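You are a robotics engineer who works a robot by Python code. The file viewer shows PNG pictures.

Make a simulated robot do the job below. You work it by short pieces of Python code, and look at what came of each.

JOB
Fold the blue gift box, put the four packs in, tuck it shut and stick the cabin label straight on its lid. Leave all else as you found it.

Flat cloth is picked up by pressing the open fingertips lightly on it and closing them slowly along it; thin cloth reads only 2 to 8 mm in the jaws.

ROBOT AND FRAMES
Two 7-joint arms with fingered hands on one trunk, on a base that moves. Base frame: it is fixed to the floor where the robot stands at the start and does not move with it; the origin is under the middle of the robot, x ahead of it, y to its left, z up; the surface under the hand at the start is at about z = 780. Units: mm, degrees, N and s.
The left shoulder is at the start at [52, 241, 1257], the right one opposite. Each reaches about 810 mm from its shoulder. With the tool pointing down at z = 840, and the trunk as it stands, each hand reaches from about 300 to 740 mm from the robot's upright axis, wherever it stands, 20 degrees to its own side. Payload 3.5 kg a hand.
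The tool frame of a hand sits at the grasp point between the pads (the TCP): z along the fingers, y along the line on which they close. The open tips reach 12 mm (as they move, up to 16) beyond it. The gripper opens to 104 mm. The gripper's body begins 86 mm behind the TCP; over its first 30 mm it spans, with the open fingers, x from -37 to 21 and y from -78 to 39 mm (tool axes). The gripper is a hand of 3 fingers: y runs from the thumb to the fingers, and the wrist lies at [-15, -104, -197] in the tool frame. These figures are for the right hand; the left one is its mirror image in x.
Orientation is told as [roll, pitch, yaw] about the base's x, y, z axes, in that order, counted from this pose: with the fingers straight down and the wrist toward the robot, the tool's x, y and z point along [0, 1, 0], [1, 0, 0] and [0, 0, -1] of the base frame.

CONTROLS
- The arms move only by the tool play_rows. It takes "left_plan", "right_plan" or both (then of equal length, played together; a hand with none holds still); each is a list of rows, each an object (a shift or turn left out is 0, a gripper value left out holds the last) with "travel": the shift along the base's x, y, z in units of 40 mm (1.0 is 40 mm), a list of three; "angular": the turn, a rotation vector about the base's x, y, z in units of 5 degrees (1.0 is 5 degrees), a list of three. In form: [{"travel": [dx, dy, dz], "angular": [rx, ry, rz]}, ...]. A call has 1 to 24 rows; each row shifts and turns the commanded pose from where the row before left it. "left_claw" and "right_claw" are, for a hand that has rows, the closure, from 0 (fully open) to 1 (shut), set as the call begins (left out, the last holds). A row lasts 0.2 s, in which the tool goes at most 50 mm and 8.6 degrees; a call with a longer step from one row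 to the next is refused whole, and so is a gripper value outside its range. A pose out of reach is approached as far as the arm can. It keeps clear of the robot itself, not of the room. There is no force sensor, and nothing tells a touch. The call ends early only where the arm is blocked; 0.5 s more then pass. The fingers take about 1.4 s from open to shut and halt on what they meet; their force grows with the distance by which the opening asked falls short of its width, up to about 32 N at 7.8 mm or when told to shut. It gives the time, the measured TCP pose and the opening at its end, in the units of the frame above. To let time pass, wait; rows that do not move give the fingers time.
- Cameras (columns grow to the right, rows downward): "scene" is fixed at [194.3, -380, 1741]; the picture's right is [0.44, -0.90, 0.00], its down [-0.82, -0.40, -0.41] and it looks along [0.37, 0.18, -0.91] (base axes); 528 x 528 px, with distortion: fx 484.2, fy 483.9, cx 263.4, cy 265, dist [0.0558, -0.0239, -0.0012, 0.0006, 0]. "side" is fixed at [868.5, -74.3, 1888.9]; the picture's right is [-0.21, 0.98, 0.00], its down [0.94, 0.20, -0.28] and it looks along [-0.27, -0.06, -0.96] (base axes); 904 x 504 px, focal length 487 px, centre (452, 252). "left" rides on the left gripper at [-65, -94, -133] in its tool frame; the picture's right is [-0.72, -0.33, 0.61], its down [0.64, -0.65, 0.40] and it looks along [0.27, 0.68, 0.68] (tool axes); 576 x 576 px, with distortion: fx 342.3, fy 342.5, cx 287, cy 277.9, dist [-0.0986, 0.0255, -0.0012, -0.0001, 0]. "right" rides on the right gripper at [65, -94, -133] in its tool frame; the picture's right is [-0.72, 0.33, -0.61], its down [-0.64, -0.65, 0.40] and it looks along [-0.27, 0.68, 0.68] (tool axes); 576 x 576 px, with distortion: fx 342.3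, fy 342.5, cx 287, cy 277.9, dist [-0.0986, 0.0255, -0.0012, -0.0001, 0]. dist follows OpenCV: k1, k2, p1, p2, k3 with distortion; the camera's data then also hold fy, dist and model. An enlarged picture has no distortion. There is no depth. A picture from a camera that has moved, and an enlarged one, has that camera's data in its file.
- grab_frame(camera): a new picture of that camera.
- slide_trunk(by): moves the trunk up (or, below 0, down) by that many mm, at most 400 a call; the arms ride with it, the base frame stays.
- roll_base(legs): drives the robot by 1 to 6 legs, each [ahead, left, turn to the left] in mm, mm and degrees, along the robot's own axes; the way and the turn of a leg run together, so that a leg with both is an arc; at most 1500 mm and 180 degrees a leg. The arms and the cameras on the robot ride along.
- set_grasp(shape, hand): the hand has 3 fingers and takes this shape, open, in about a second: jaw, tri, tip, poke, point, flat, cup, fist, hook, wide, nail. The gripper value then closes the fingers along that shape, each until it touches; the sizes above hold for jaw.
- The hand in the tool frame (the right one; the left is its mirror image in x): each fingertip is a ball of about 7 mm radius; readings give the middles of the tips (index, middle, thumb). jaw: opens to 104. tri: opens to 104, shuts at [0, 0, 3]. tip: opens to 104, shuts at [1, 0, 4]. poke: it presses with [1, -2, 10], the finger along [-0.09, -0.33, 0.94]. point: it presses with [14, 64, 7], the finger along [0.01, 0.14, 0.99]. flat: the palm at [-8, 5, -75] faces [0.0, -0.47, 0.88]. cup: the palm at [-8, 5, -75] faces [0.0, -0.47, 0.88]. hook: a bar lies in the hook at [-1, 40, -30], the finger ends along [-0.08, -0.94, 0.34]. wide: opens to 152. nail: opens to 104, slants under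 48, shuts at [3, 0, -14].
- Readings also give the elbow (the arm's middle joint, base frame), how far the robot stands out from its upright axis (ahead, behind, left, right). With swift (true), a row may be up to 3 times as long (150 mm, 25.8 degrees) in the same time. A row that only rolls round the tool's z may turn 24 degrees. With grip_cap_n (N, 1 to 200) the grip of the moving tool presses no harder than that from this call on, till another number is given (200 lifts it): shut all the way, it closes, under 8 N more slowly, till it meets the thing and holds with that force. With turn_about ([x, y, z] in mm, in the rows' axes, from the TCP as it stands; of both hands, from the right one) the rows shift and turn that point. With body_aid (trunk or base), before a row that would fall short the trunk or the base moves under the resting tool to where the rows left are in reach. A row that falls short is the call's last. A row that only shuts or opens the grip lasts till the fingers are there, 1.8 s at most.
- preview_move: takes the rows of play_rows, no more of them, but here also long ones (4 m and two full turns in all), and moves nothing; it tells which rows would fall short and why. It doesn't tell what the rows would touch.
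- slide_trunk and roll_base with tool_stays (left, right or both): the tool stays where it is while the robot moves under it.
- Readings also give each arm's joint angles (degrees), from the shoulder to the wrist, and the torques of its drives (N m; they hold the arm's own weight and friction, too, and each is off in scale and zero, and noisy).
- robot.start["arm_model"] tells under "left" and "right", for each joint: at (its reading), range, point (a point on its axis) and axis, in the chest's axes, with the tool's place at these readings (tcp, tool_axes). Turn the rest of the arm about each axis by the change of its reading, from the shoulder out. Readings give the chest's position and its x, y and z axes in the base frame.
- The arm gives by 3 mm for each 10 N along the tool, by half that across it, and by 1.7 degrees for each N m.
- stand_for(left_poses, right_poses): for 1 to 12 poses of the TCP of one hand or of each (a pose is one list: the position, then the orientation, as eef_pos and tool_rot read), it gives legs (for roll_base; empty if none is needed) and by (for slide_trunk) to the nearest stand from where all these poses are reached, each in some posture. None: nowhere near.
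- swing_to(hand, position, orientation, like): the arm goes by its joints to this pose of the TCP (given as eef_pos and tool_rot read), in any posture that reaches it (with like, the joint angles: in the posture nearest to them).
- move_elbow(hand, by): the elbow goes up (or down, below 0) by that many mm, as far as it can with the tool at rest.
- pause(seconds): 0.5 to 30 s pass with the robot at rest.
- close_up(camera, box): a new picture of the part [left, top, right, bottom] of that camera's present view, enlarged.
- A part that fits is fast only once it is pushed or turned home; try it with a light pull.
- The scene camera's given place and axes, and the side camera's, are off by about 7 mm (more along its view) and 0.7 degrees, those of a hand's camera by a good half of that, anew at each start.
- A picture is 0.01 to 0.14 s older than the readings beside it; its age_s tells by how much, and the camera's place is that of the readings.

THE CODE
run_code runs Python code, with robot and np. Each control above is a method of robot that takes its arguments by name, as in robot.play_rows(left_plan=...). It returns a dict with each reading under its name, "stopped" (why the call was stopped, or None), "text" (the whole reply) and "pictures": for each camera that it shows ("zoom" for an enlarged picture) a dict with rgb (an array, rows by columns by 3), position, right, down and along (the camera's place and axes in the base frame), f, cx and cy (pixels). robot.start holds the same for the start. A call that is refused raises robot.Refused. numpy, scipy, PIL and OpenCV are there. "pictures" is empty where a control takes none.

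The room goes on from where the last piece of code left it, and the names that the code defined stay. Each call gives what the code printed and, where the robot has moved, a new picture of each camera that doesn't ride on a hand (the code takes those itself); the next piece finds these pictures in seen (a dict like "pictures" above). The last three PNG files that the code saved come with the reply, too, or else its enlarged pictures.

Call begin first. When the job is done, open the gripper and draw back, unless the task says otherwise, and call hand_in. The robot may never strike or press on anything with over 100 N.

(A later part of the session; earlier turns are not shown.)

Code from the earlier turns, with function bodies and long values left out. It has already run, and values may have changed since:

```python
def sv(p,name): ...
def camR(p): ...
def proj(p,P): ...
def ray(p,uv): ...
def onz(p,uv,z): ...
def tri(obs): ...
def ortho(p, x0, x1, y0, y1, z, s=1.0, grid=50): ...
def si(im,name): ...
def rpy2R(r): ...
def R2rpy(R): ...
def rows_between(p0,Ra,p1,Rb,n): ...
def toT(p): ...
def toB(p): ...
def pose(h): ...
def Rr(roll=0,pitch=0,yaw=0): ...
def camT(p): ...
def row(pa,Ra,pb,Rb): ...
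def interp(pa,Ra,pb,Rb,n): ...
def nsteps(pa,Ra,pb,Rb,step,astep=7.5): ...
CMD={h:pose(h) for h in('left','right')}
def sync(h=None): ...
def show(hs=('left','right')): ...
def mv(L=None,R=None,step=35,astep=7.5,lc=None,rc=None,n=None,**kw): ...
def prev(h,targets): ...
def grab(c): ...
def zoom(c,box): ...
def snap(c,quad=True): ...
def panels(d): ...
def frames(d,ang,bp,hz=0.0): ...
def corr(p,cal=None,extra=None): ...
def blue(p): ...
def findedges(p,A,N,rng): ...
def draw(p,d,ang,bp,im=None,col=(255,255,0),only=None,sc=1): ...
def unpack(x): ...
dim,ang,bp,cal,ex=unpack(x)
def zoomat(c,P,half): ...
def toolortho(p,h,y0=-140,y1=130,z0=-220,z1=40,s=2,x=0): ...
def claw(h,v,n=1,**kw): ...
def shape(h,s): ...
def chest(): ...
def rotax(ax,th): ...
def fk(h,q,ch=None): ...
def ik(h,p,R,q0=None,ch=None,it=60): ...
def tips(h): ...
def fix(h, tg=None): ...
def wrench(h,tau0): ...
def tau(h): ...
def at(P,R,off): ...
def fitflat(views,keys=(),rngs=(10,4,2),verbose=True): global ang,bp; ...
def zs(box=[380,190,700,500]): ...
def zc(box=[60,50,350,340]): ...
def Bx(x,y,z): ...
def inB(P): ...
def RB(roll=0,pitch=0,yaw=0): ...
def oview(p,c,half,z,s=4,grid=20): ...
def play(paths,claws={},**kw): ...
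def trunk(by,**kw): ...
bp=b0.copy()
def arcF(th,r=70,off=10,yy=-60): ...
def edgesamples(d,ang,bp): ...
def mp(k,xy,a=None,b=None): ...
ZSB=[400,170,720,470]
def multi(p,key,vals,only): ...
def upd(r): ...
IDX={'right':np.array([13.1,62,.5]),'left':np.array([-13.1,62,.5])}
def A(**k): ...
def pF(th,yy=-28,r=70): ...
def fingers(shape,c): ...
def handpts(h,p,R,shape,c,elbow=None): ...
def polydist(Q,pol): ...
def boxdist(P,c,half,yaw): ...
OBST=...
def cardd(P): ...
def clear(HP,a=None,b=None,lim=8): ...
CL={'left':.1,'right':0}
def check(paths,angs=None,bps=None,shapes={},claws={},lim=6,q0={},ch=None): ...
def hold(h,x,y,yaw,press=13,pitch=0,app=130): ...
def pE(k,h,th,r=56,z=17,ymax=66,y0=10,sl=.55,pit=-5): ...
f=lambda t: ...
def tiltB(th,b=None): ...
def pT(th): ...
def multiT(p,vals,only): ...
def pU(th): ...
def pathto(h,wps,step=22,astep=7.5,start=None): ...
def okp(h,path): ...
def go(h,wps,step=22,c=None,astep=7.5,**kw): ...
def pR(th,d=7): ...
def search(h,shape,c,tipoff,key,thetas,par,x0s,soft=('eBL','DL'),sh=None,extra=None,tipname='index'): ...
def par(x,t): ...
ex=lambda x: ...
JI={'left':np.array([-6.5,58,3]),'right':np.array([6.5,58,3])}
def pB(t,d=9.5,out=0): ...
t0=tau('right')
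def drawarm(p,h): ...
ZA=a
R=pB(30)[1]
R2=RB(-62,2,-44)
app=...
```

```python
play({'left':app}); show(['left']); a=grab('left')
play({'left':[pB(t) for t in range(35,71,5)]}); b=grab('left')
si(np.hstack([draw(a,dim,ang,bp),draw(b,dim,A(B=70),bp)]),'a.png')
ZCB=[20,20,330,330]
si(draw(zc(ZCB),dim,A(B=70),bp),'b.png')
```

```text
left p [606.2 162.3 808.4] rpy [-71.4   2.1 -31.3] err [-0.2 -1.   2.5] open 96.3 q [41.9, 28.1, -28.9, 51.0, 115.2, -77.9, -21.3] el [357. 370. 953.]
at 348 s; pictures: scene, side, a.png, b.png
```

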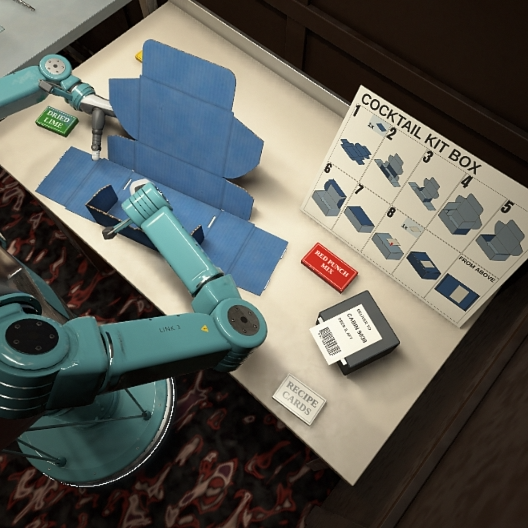

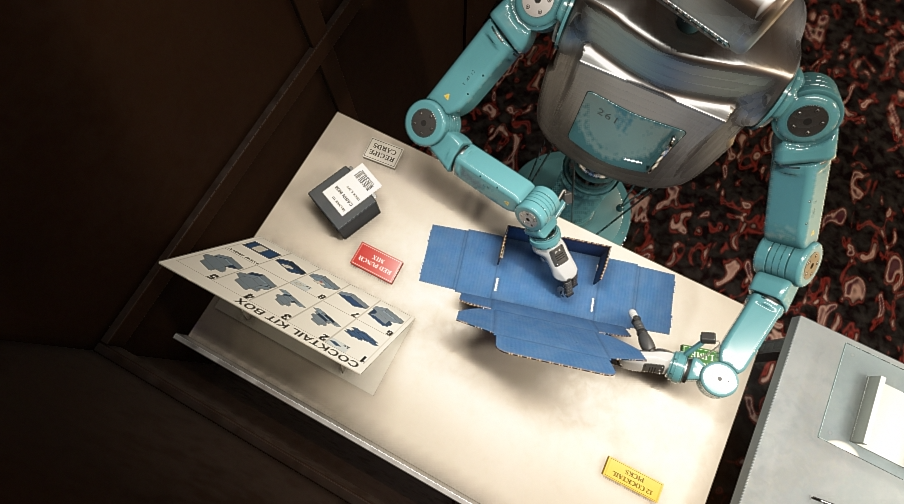

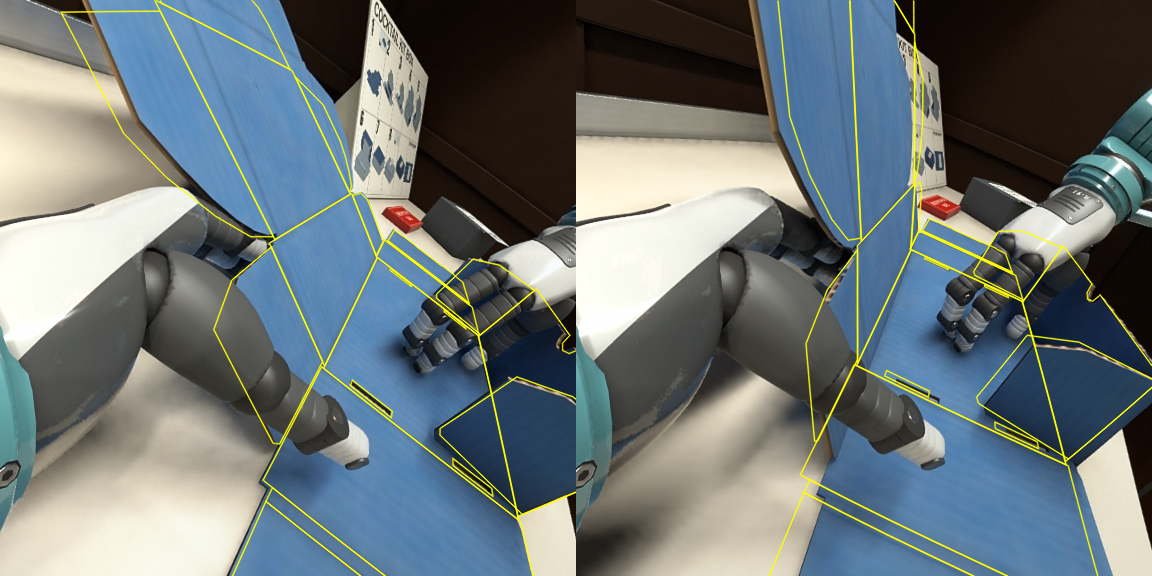

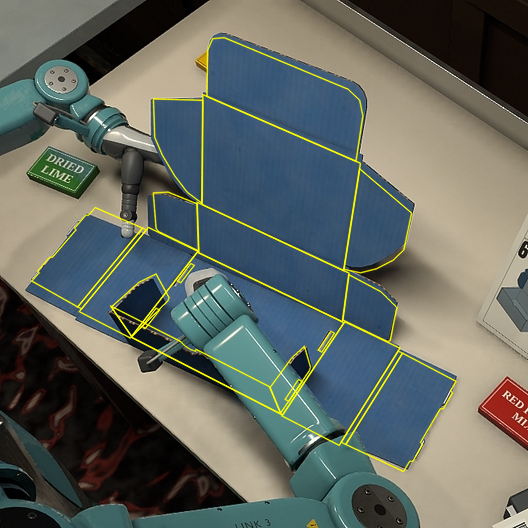

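```python
def refit(extra=(),rngs=(10,4,2)):
    V=[zs(ZSB),zc(ZCB)]+[grab(c) for c in extra]; fitflat(V,[],rngs=rngs); return V
V=refit(('left',),(14,6,2))
mv(R=(CMD['right'][0]+[0,0,-3],None)); print(wrench('right',t0).round(1), inB(tips('right')).round(0))
play({'left':[pB(t) for t in range(70,91,5)]}); V=refit(('left',))
check({'left':[pB(t) for t in range(90,111,5)]},[A(B=t,lid=0) for t in range(90,111,5)],lim=15)
si(draw(V[1],dim,A(B=90),bp),'b.png'); si(draw(V[2],dim,A(B=90),bp),'a.png')
```

```text
bp [533.4   2.6 783.7  14.9] {} n 159 med 0.18
[-1.9 -0.2  9.2] [[ 13.  44.   8.]
 [ 24.  32.   7.]
 [-44. -15.   8.]]
bp [529.6   2.6 783.7  16.7] {} n 140 med 0.14
Rmiddletip-base -3@0; Rindextip-base -3@0; Rthumbtip-base -2@0; Rmiddletip-table -1@0; Rindextip-table -0@0; Rthumbtip-table 0@0; Lindextip-B 0@2; Lmiddletip-B 5@4; Lindextip-eBL 9@0; Lindex3-B 9@0; Lindex2-B 9@0; Lindex3-eBL 9@0; Lindex2-eBL 9@0; Rmiddle1-B 10@4; Rmiddle2-B 10@4; Rmiddle1-lid 10@4; Rmiddle2-base 10@0; Lindextip-lid 11@0; Rpalm-lid 11@4; Lindex3-lid 12@0; Lindex2-lid 12@0; Lindextip-DL 12@0; Rmiddle2-table 13@0; Lindex3-DL 13@0; Lindex2-DL 13@0; Lmiddletip-eBL 14@4; Lthumb2-eBL 15@4
q end {'left': [24.0, 35.0, -18.0, 87.0, 107.0, -74.0, -26.0]}
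at 350 s; pictures: scene, side, b.png, a.png
```

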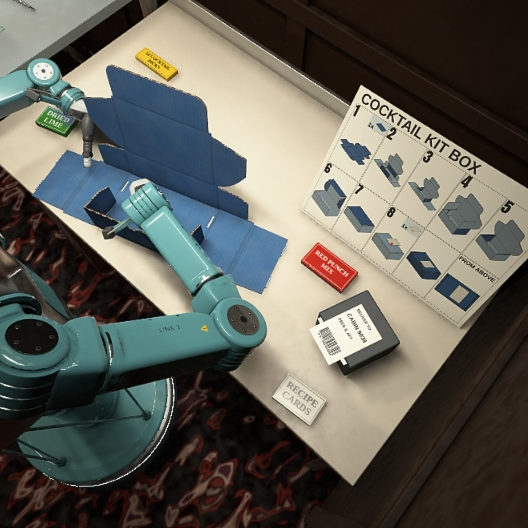

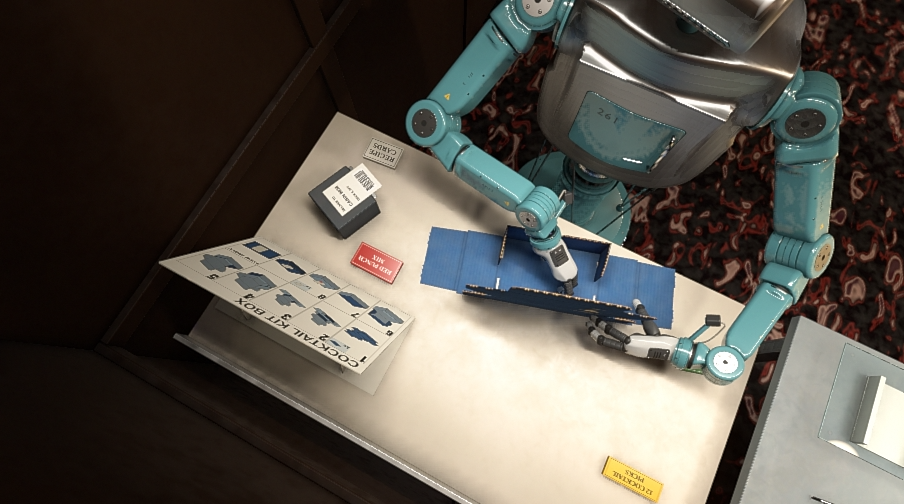

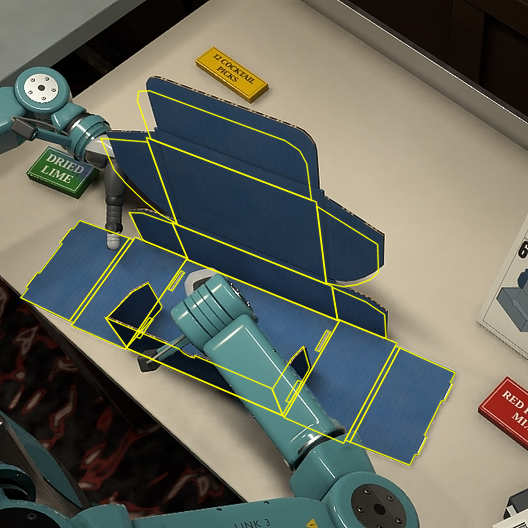

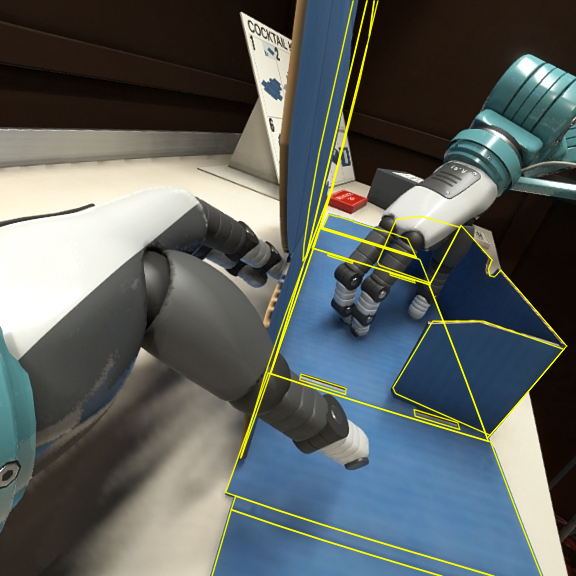

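```python
mv(R=(CMD['right'][0]+[0,0,-8],None),step=4); print(wrench('right',t0).round(1))
play({'left':[pB(t) for t in (92,96,100,104,108)]}); a=grab('left')
play({'left':[pB(t) for t in range(102,55,-6)]}); V=refit(('left',))
si(multi(V[1],'B',[60,70,80],['B','lid','T','eBL','eBR']),'b.png'); si(np.hstack([draw(a,dim,A(B=108,lid=0),bp),multi(V[2],'B',[60,70,80],['B','lid','T'])]),'a.png')
```

```text
[-2.2 -1.8 22.3]
bp [529.5   2.7 783.7  16.7] {} n 155 med 0.15
at 355 s; pictures: scene, side, b.png, a.png
```

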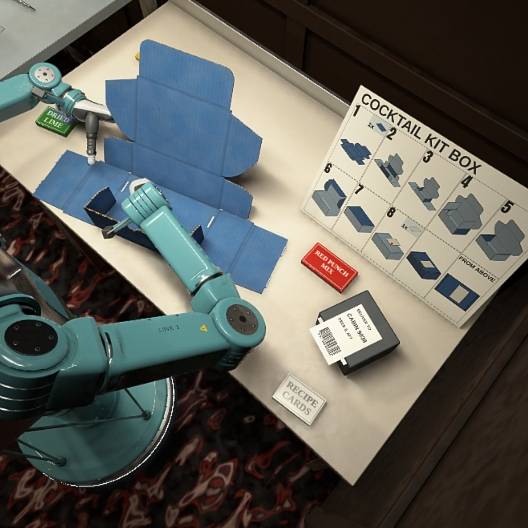

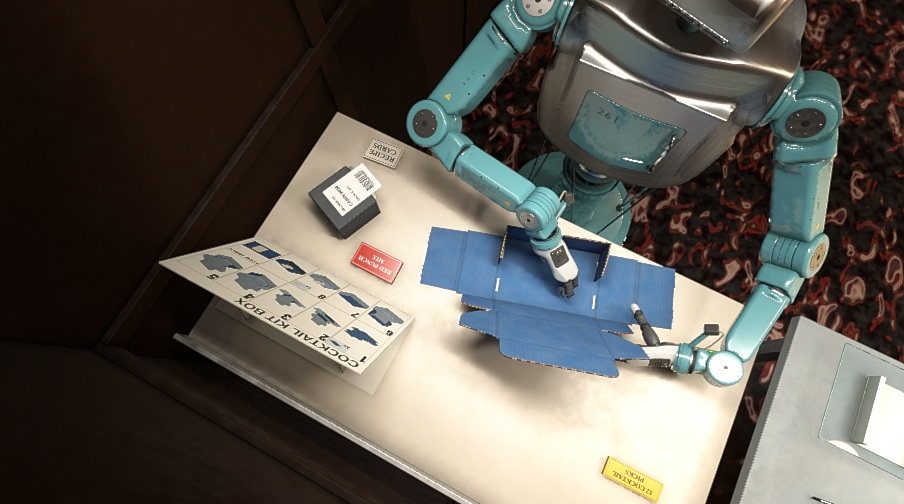

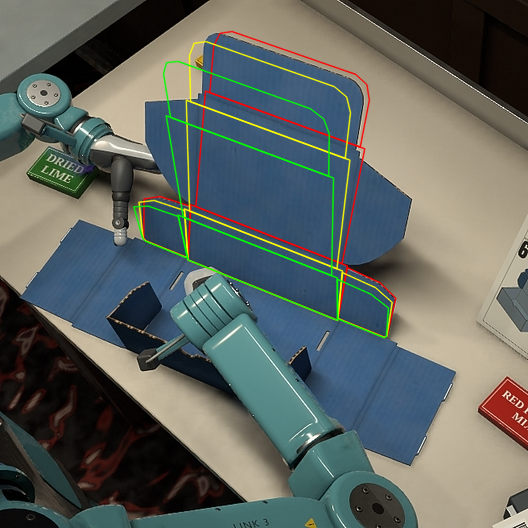

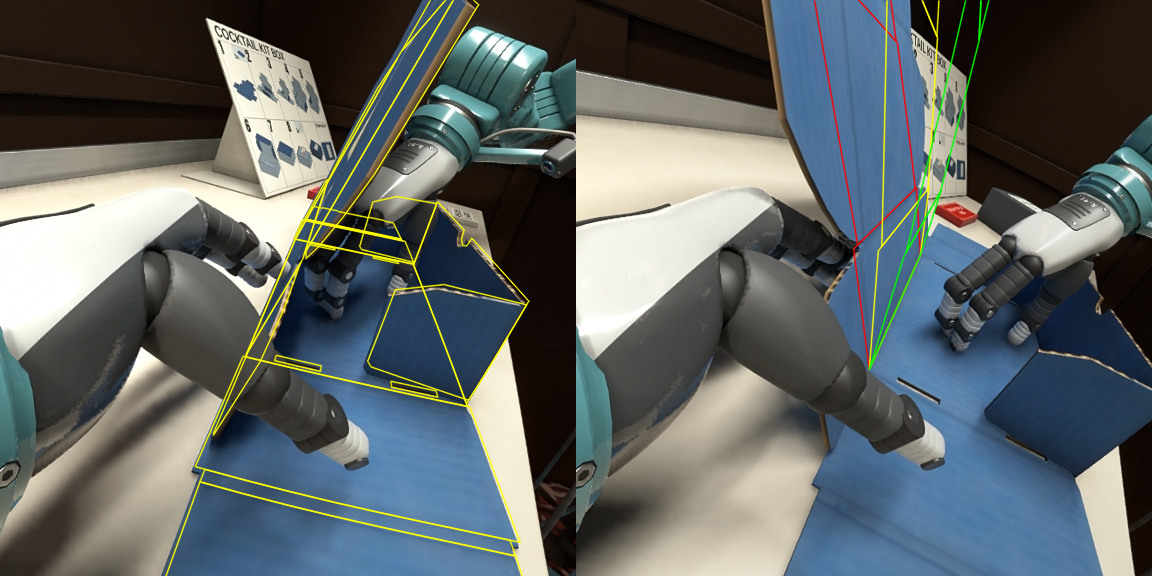

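```python
ang['B']=63; ang['lid']=-2
mv(R=(Bx(-20,10,20),RB(0,0,42)),step=6)
go('right',[(Bx(-20,10,120),None),(Bx(-60,-30,125),RB(0,0,50))],step=18)
shape('right','point'); claw('right',0); CL['right']=0
V=refit(('left',))
for ya,pi in((45,-18),(55,-18)):
    ST_=at(Bx(-76.4-10,85,10),RB(0,pi,ya),IDX['right'])
    ths=list(range(66,137,7))
    check({'left':[pB(t) for t in ths],'right':[ST_]},[A(B=t,lid=max(0,(t-90)*.15)) for t in ths],lim=15)
    p,R=ST_; print(okp('right',pathto('right',[(p+[-15,-5,100],R),(p+[-15,-5,0],R),ST_])))
print(okp('left',[pB(t) for t in ths]))
```

```text
bp [529.3   2.6 783.7  16.7] {} n 148 med 0.17
Lmiddletip-B -0@10; Lindextip-B 0@8; Rindextip-F 0@0; Lindex3-B 5@0; Lindex2-B 5@0; Lindex3-eBL 5@0; Lindex2-eBL 5@0; Rindextip-table 6@0; Rmiddle1-F 6@0; Rmiddle2-F 6@0; Lindextip-eBL 7@0; Rindextip-base 7@0; Lindex3-lid 7@0; Lindex2-lid 7@0; Rindex3-F 7@0; Rindex2-F 7@0; Lindextip-lid 8@0; Lindex2-DL 8@0; Lindex3-DL 8@0; Lindextip-DL 9@0; Lindex1-DL 10@0; Lthumbtip-GL 10@10; Lthumbtip-SL 10@10; Lthumbtip-IL 11@10; Lmiddletip-eBL 12@10; Lthumbtip-table 12@10; Lindex1-eBL 13@0; Lthumb2-eBL 14@8; Lpalm-DL 15@0
q end {'left': [21.0, 36.0, -19.0, 91.0, 104.0, -74.0, -32.0], 'right': [31.0, 42.0, -77.0, 130.0, 6.0, -41.0, 29.0]}
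right hand would fall short: row 4, 5 (row 4: joint 4 at its end (1 is at the shoulder); short by 17.0 mm and 3.0 degrees; another posture of the arm reaches the last pose; with body_aid the robot looks for a place from which the rows are in reach)
False
Rmiddle1-F -1@0; Rmiddle2-F -1@0; Lmiddletip-B -0@10; Lindextip-B 0@8; Rindextip-F 0@0; Rwrist-T 5@10; Lindex3-B 5@0; Lindex2-B 5@0; Lindex3-eBL 5@0; Lindex2-eBL 5@0; Rindextip-table 6@0; Rindex3-F 6@0; Rindex2-F 6@0; Lindextip-eBL 7@0; Rpalm-F 7@0; Rindextip-base 7@0; Lindex3-lid 7@0; Lindex2-lid 7@0; Lindextip-lid 8@0; Lindex2-DL 8@0; Lindex3-DL 8@0; Lindextip-DL 9@0; Lindex1-DL 10@0; Lthumbtip-GL 10@10; Lthumbtip-SL 10@10; Lthumbtip-IL 11@10; Lmiddletip-eBL 12@10; Lthumbtip-table 12@10; Rindex1-F 13@0; Lindex1-eBL 13@0; Lthumb2-eBL 14@8; Lpalm-DL 15@0
q end {'left': [21.0, 36.0, -19.0, 91.0, 104.0, -74.0, -32.0], 'right': [38.0, 43.0, -79.0, 125.0, 26.0, -34.0, 13.0]}
True
True
at 361 s; pictures: scene, side, 535_zoom.png, 536_zoom.png
```

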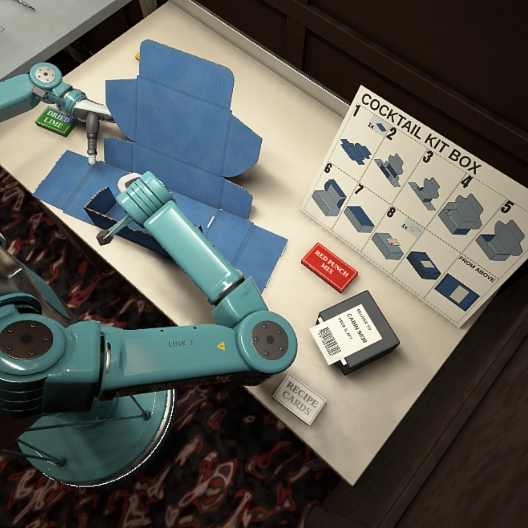

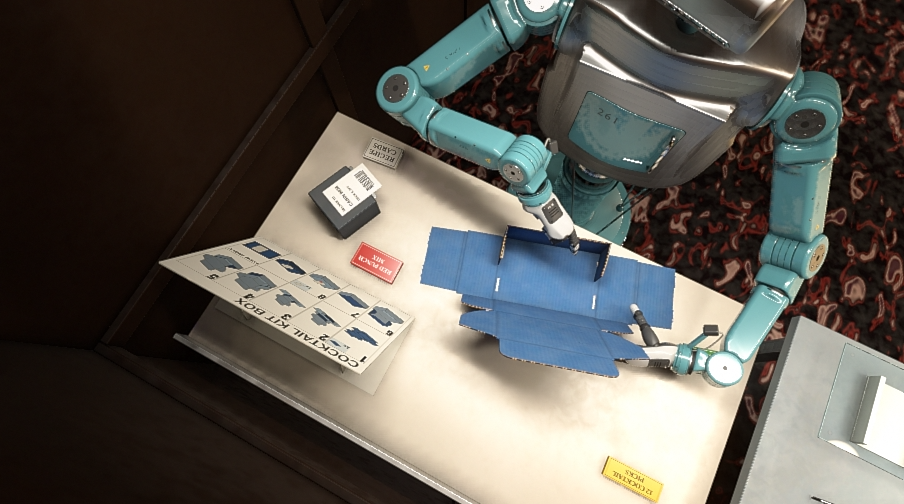

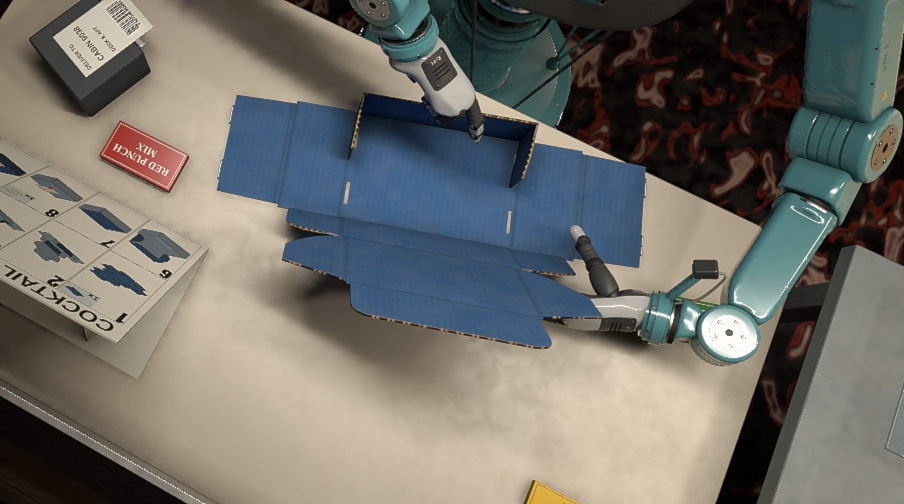

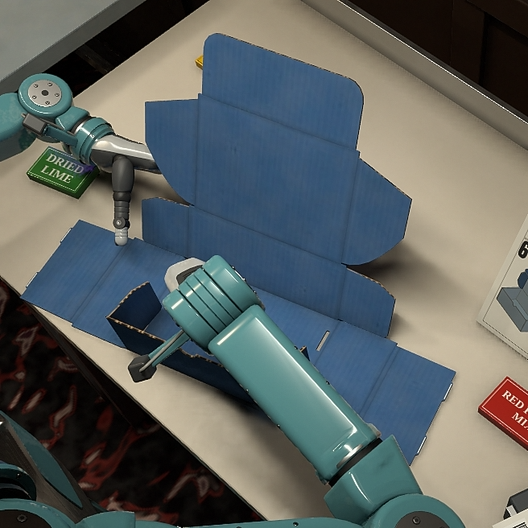

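```python
ST_=at(Bx(-76.4-10.5,85,10),RB(0,-18,46),IDX['right'])
app=pathto('right',[at(Bx(-112,85,115),RB(0,-10,58),IDX['right']),at(Bx(-112,85,70),RB(0,-15,55),IDX['right']),at(Bx(-100,85,12),RB(0,-18,46),IDX['right']),ST_],step=14)
check({'right':app},lim=8)
if okp('right',app):
    play({'right':app}); show(['right'])
    play({'left':[pB(t) for t in list(range(65,116,5))]})
    V=refit(('left',))
    si(draw(V[1],dim,A(B=115,lid=3),bp),'b.png'); si(draw(V[2],dim,A(B=115,lid=3),bp),'a.png')
```

```text
Rindextip-F 1@16; Lindextip-B 4@0; Rindextip-table 6@16; Rmiddle1-F 6@16; Rmiddle2-F 6@16; Rindextip-base 8@16; Rindex3-F 8@16; Rindex2-F 8@16
IK bad {'right': [(6, 4, 1)]}
q end {'right': [25.0, 41.0, -71.0, 129.0, 12.0, -41.0, 20.0]}
right p [ 4.075e+02 -2.000e-01  7.745e+02] rpy [ -0.1 -18.1  62.8] err [ 1.4 -0.7 -0.5] open 0.1 q [30.6, 42.1, -76.1, 129.3, 8.7, -40.3, 26.4] el [ 281. -420.  942.]
bp [528.7   2.9 783.7  17.4] {} n 88 med 0.13
at 368 s; pictures: scene, side, b.png, a.png
```

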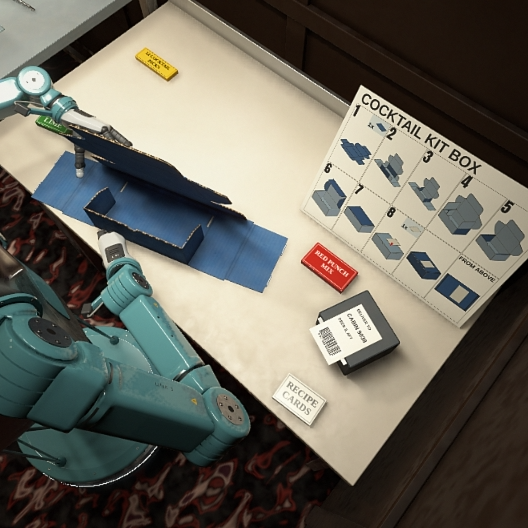

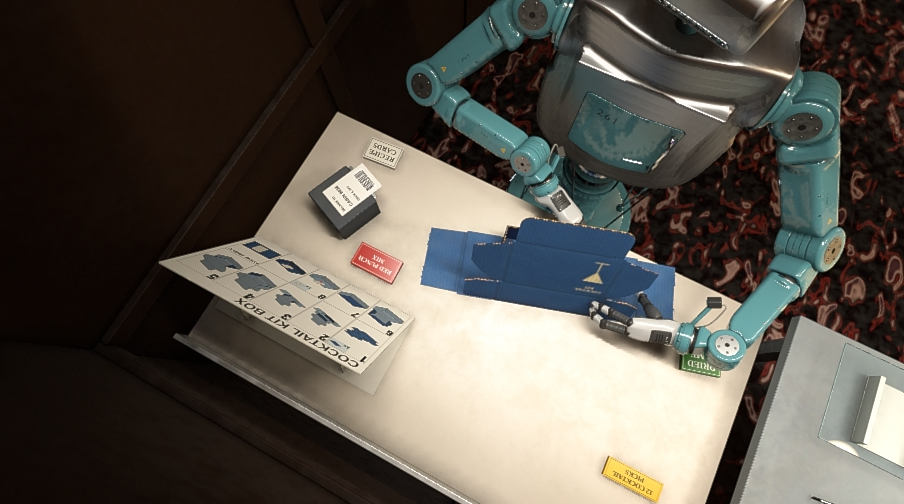

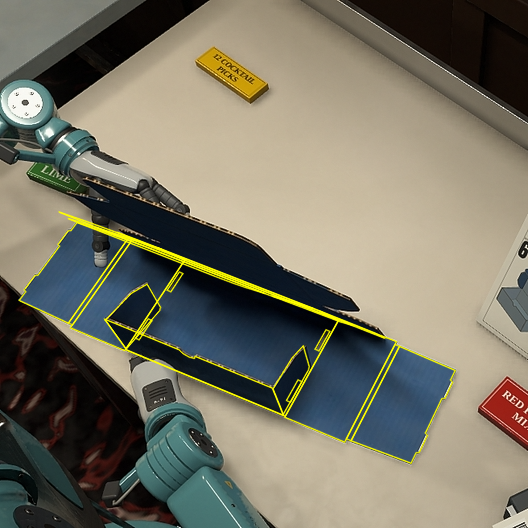

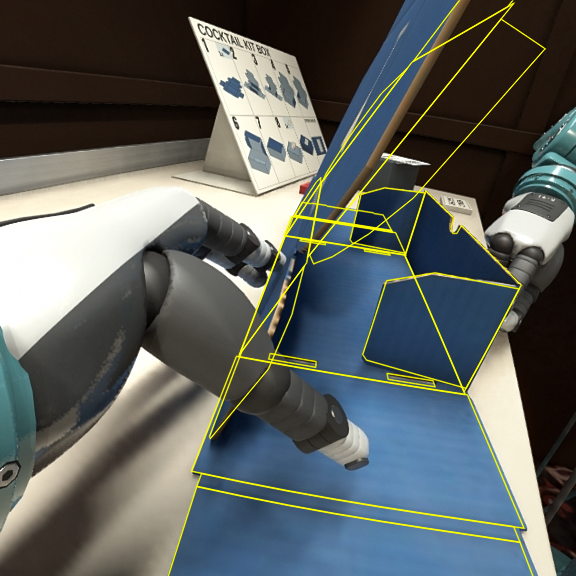

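```python
ths=[119,123,127,131,135,139]
check({'left':[pB(t) for t in ths]},[A(B=t-5,lid=4) for t in ths],lim=10)
play({'left':[pB(t) for t in ths]})
a=grab('left'); b=zc(ZCB); ang['lid']=3
si(multi(b,'B',[125,130,135],['B','lid','T','eBL','eBR']),'b.png'); si(multi(a,'B',[125,130,135],['B','eBL','base']),'a.png')
sv(zoomat('side',Bx(-30,0,120),140),'c.png')
```

```text
Lindextip-B -5@0; Lmiddletip-B -5@5; Rindextip-F -1@0; Rmiddle1-F 5@0; Rmiddle2-F 5@0; Rindextip-table 6@0; Rindex3-F 6@0; Rindex2-F 6@0; Lindextip-eBL 6@0; Rindextip-base 6@0; Lthumbtip-GL 7@5; Lthumbtip-SL 7@5; Lindex3-B 7@0; Lindex2-B 7@0; Lindex3-eBL 8@0; Lindex2-eBL 8@0; Lthumbtip-IL 8@5; Lthumbtip-table 10@5
q end {'left': [20.0, 38.0, -20.0, 93.0, 104.0, -72.0, -32.0]}
at 370 s; pictures: scene, side, b.png, a.png, c.png
```

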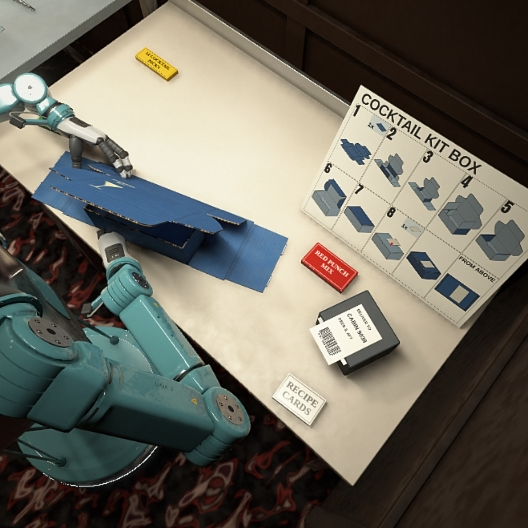

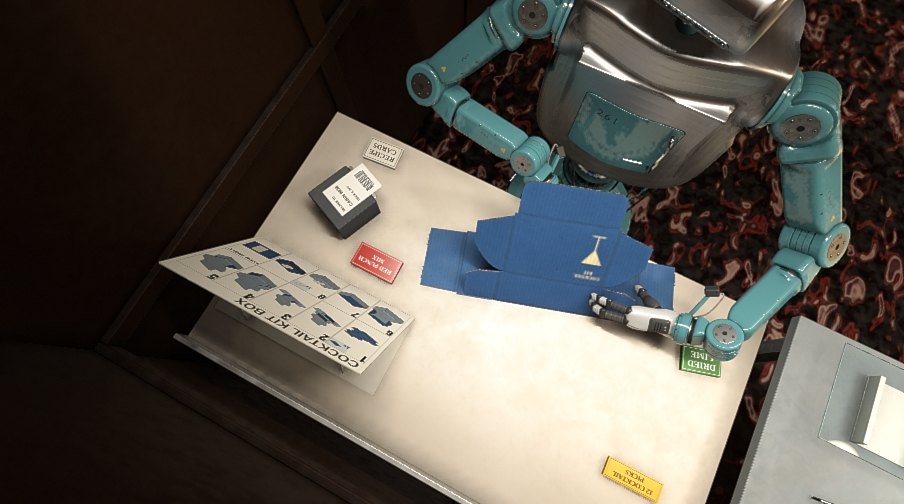

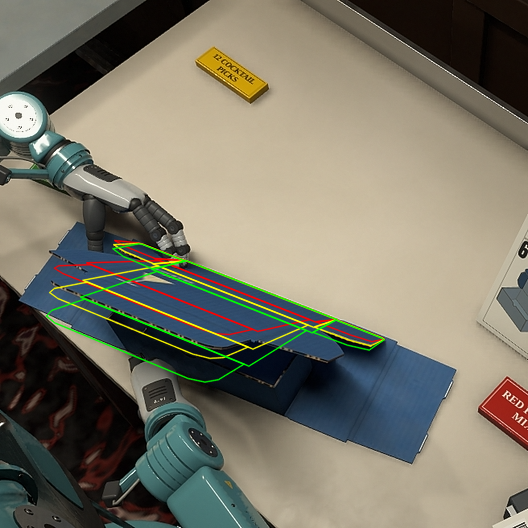

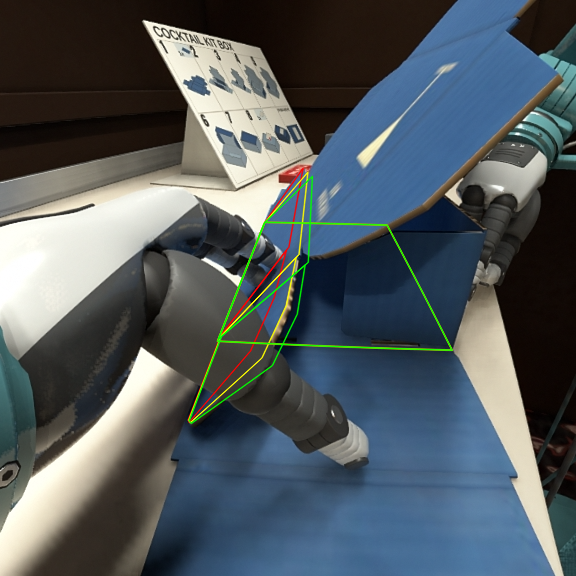

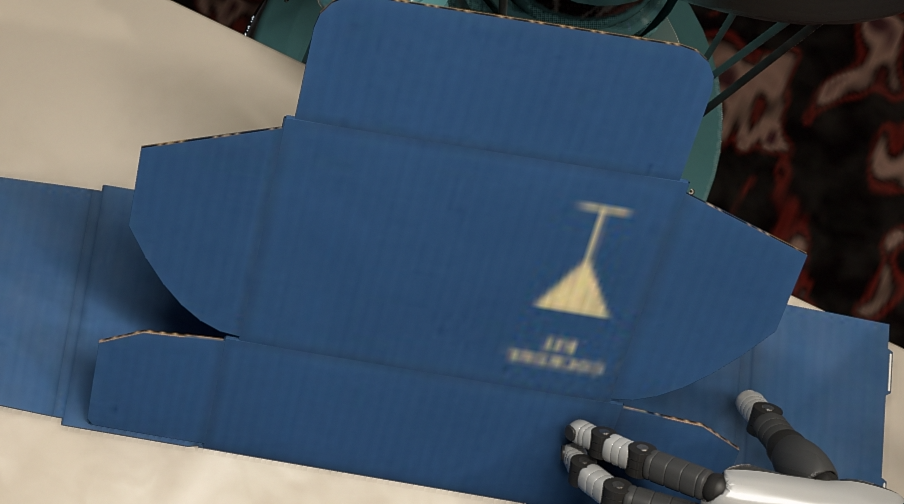

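```python
ang['lid']=-4
play({'left':[pB(t) for t in (141,143)]})
play({'left':[pB(t) for t in range(137,70,-6)]})
V=refit(('left',))
si(multi(V[1],'B',[80,85,90],['B','lid','T','eBL','eBR']),'b.png'); si(multi(V[2],'B',[80,85,90],['B','eBL','base']),'a.png'); si(multi(zoomat('side',Bx(60,0,60),160),'B',[80,85,90],['B','eBL','eBR']),'c.png')
```

```text
bp [532.7   7.2 783.7  18. ] {} n 123 med 0.09
at 374 s; pictures: scene, side, b.png, a.png, c.png
```

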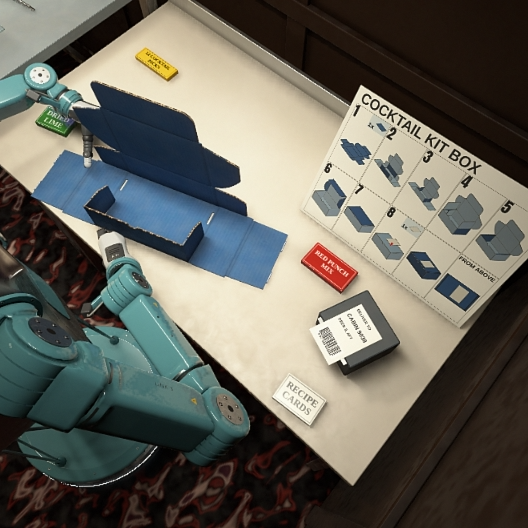

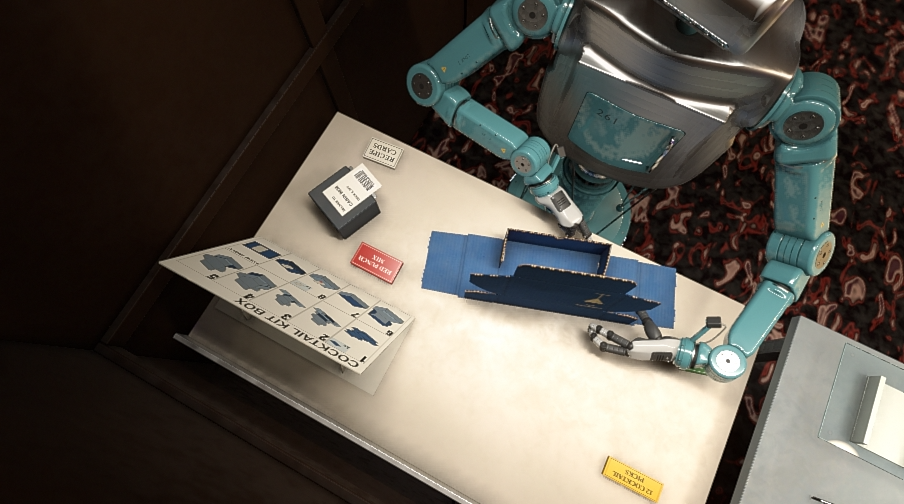

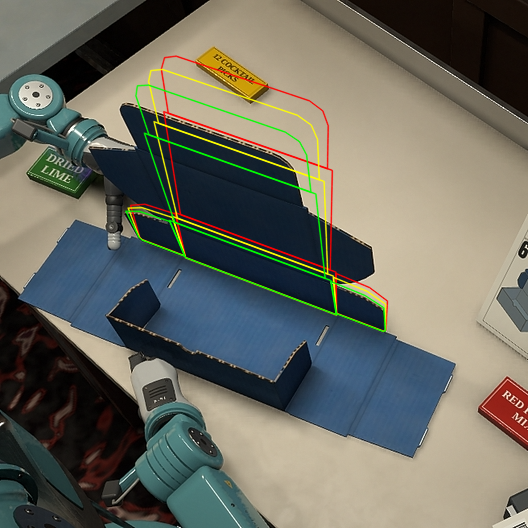

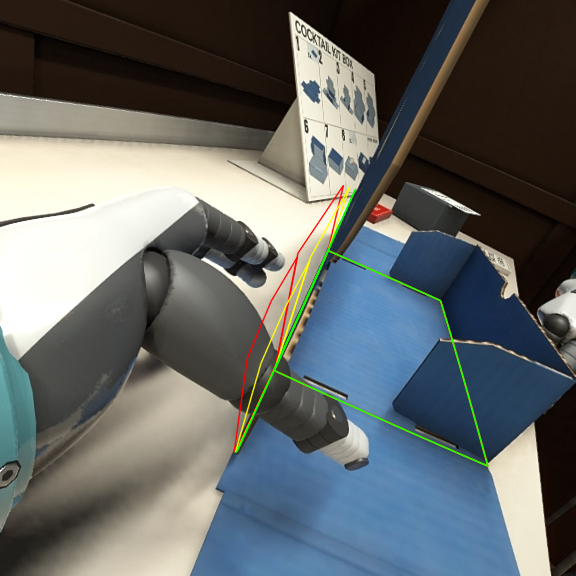

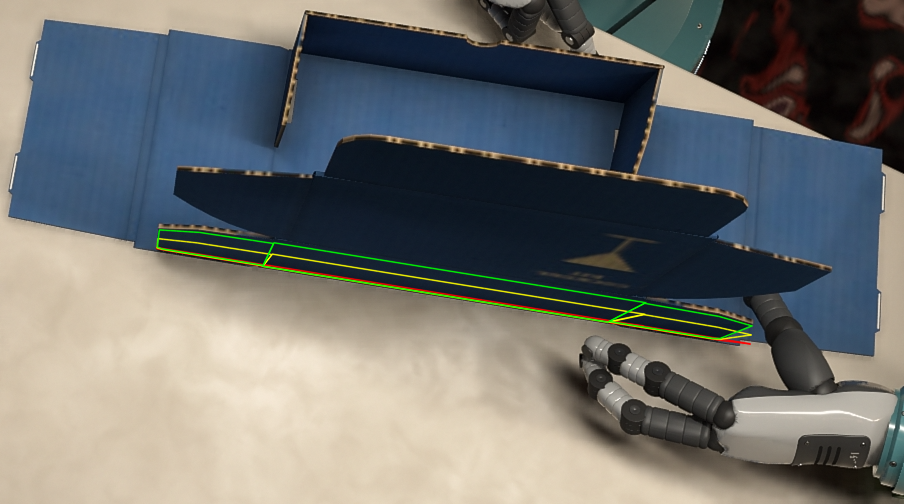

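```python
ang['B']=93; ang['lid']=-2
R=CMD['left'][1]; p=CMD['left'][0]
pth=pathto('left',[(p+Bx(5,60,20)-Bx(0,0,0),R),(p+Bx(5,95,70)-Bx(0,0,0),R),at(Bx(60,215,130),RB(0,-12,-85),IDX['left'])],step=15)
check({'left':pth},lim=15)
pr2=pathto('right',[at(Bx(-105,85,15),RB(0,-18,46),IDX['right']),at(Bx(-112,85,70),RB(0,-15,55),IDX['right']),at(Bx(-105,70,120),RB(0,-8,58),IDX['right']),(Bx(-70,-30,135),RB(0,0,50))],step=16)
check({'right':pr2},lim=15)
print(okp('left',pth),okp('right',pr2))
```

```text
Rindextip-F 4@0; Rindextip-table 6@0; Rindextip-base 10@0; Rmiddle1-F 10@0; Rmiddle2-F 10@0; Rindex3-F 11@0; Rindex2-F 11@0
q end {'left': [6.0, 62.0, 4.0, 117.0, 100.0, -68.0, -48.0]}
Lthumb2-eBL 6@0; Rindextip-table 11@0; Lthumb1-eBL 12@0; Lthumb3-eBL 15@0
q end {'right': [71.0, 41.0, -72.0, 133.0, 62.0, -69.0, 20.0]}
True True
at 374 s; pictures: scene, side
```

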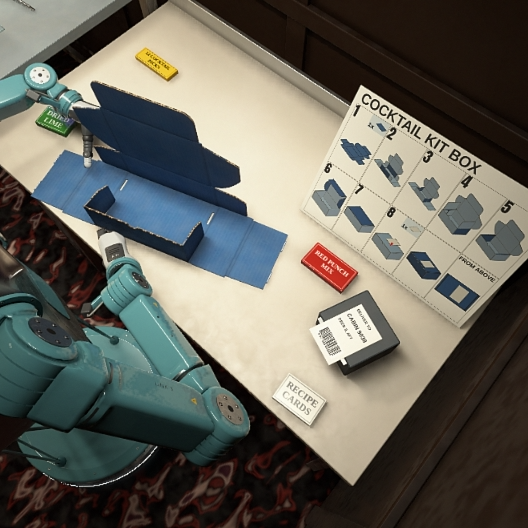

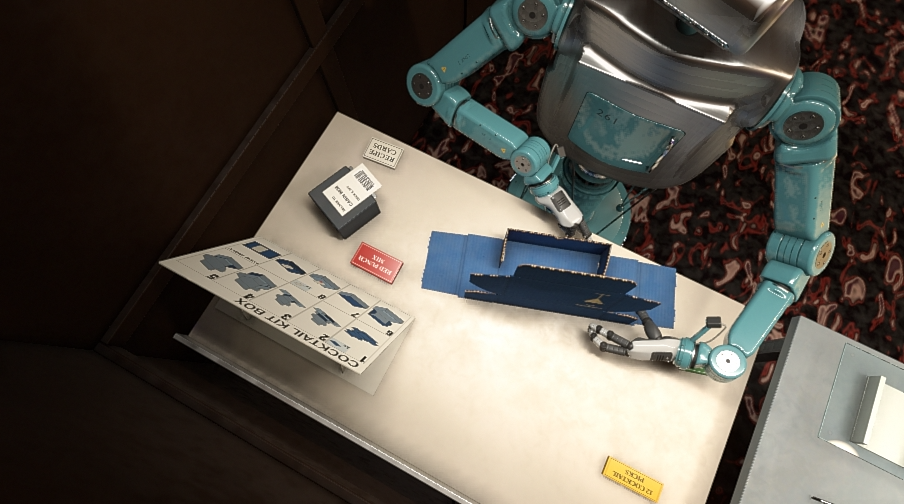

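```python
play({'left':pth}); play({'right':pr2})
shape('left','point'); claw('left',0); CL['left']=0
shape('right','jaw'); claw('right',.25); CL['right']=.25
V=refit(('left',))
check({'right':[(Bx(-15,-20,z),RB(0,0,45)) for z in(130,90,50,12)]},lim=15)
def pEB(k,h,th,r=56,z=17,y0=92,y1=62,pit=-12):
    s=1 if k[2]=='L' else -1
    yaw=-s*(y0+(y1-y0)*np.clip((th-20)/90,0,1))
    return at(mp(k,(76.4+z,s*(115.3+r),-9.5),A(**{k:th,'B':91})),RB(0,pit,yaw),IDX[h])
ths=list(range(-12,137,8))
for y0,y1,pit in((92,62,-12),(95,72,-8)):
    check({'left':[pEB('eBL','left',t,y0=y0,y1=y1,pit=pit) for t in ths],'right':[(Bx(-15,-20,11),RB(0,0,45))]},[A(eBL=max(0,t),B=92.5) for t in ths],lim=12)
```

```text
bp [532.4   7.2 783.7  18.1] {} n 136 med 0.13
Rmiddletip-base 1@3; Rindextip-base 2@3; Rthumbtip-base 2@3; Rmiddletip-table 3@3; Rindextip-table 4@3; Rthumbtip-table 5@3
q end {'right': [60.0, 33.0, -79.0, 112.0, 47.0, -56.0, 15.0]}
Lindextip-eBL -0@18; Rmiddletip-base -0@0; Rindextip-base 1@0; Rthumbtip-base 1@0; Lindex3-eBL 2@2; Lindex2-eBL 2@2; Rmiddletip-table 2@0; Rindextip-table 3@0; Rthumbtip-table 4@0; Lindex1-eBL 5@2; Lthumbtip-eFL 8@18; Lindextip-SL 9@13; Lindextip-base 9@14; Lindextip-table 12@14
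q end {'left': [2.0, 39.0, -23.0, 128.0, 37.0, -53.0, -5.0], 'right': [59.0, 33.0, -78.0, 112.0, 46.0, -56.0, 14.0]}
Lindextip-eBL -0@18; Rmiddletip-base -0@0; Rindextip-base 1@0; Rthumbtip-base 1@0; Rmiddletip-table 2@0; Lindex3-eBL 2@2; Lindex2-eBL 2@2; Rindextip-table 3@0; Rthumbtip-table 4@0; Lindex1-eBL 5@2; Lindextip-SL 9@13; Lindextip-base 9@14; Lindextip-table 11@14
q end {'left': [15.0, 47.0, -32.0, 124.0, 51.0, -53.0, -11.0], 'right': [59.0, 33.0, -78.0, 112.0, 46.0, -56.0, 14.0]}
at 386 s; pictures: scene, side, 570_zoom.png, 571_zoom.png
```

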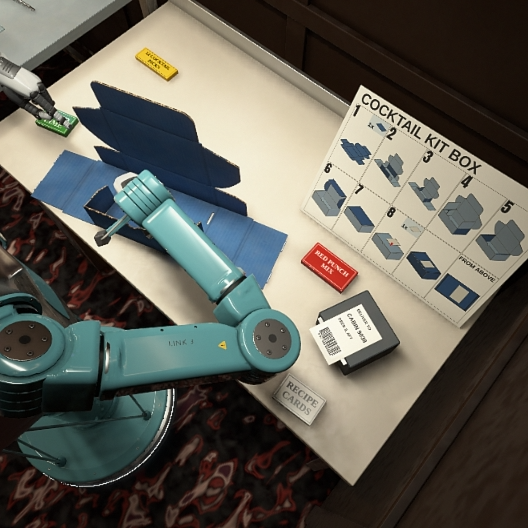

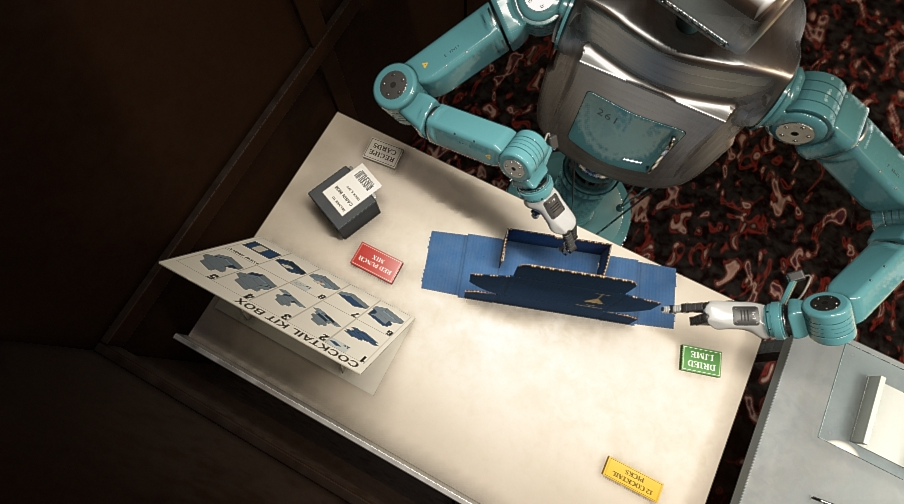

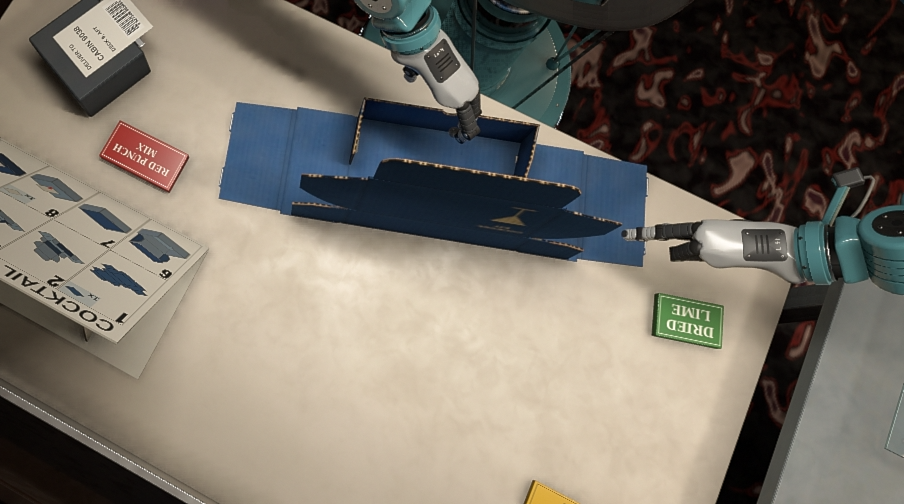

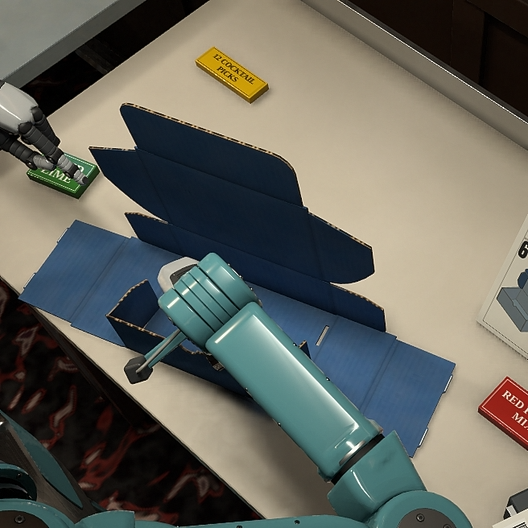

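```python
hold('right',-15,-20,45,press=12)
f=lambda t:pEB('eBL','left',t,y0=95,y1=72,pit=-8)
ths=list(range(-12,130,8))+[133]
p,R=f(-12)
app=pathto('left',[(p+Bx(0,35,60)-Bx(0,0,0),R),(p+Bx(0,25,0)-Bx(0,0,0),R),(p,R)],step=16)
check({'left':app},lim=10)
path=[f(t) for t in ths[1:]]
if okp('left',app+path):
    play({'left':app}); play({'left':path[:9]}); a=grab('left'); play({'left':path[9:]}); b=grab('left')
    play({'left':[f(t) for t in range(125,60,-8)]})
    p,R=CMD['left']; mv(L=(p+Bx(-5,40,70)-Bx(0,0,0),R),step=18); c=grab('left'); ang['eBL']=90
    si(np.hstack([draw(a,dim,A(eBL=60),bp,only=['eBL','B','base']),draw(b,dim,A(eBL=133),bp,only=['eBL','B','base']),multi(c,'eBL',[80,90,100],['eBL'])]),'a.png')
    si(multi(zoomat('side',Bx(40,100,50),110),'eBL',[80,90,100],['eBL','B']),'b.png')
```

```text
hold right [-13.2 -18.1   9.9] [-1.  -1.5 24.7]
Rthumbtip-table -8@0; Rthumbtip-base -7@0; Rindextip-table -7@0; Rmiddletip-table -7@0; Rindextip-base -5@0; Rmiddletip-base -4@0; Rmiddle2-base 2@0; Rmiddle2-table 5@0; Rindex3-base 8@0; Rindex2-base 8@0; Rindex3-table 10@0; Rindex2-table 10@0
q end {'left': [32.0, 50.0, -30.0, 92.0, 94.0, -68.0, -65.0]}
at 402 s; pictures: scene, side, a.png, b.png
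```

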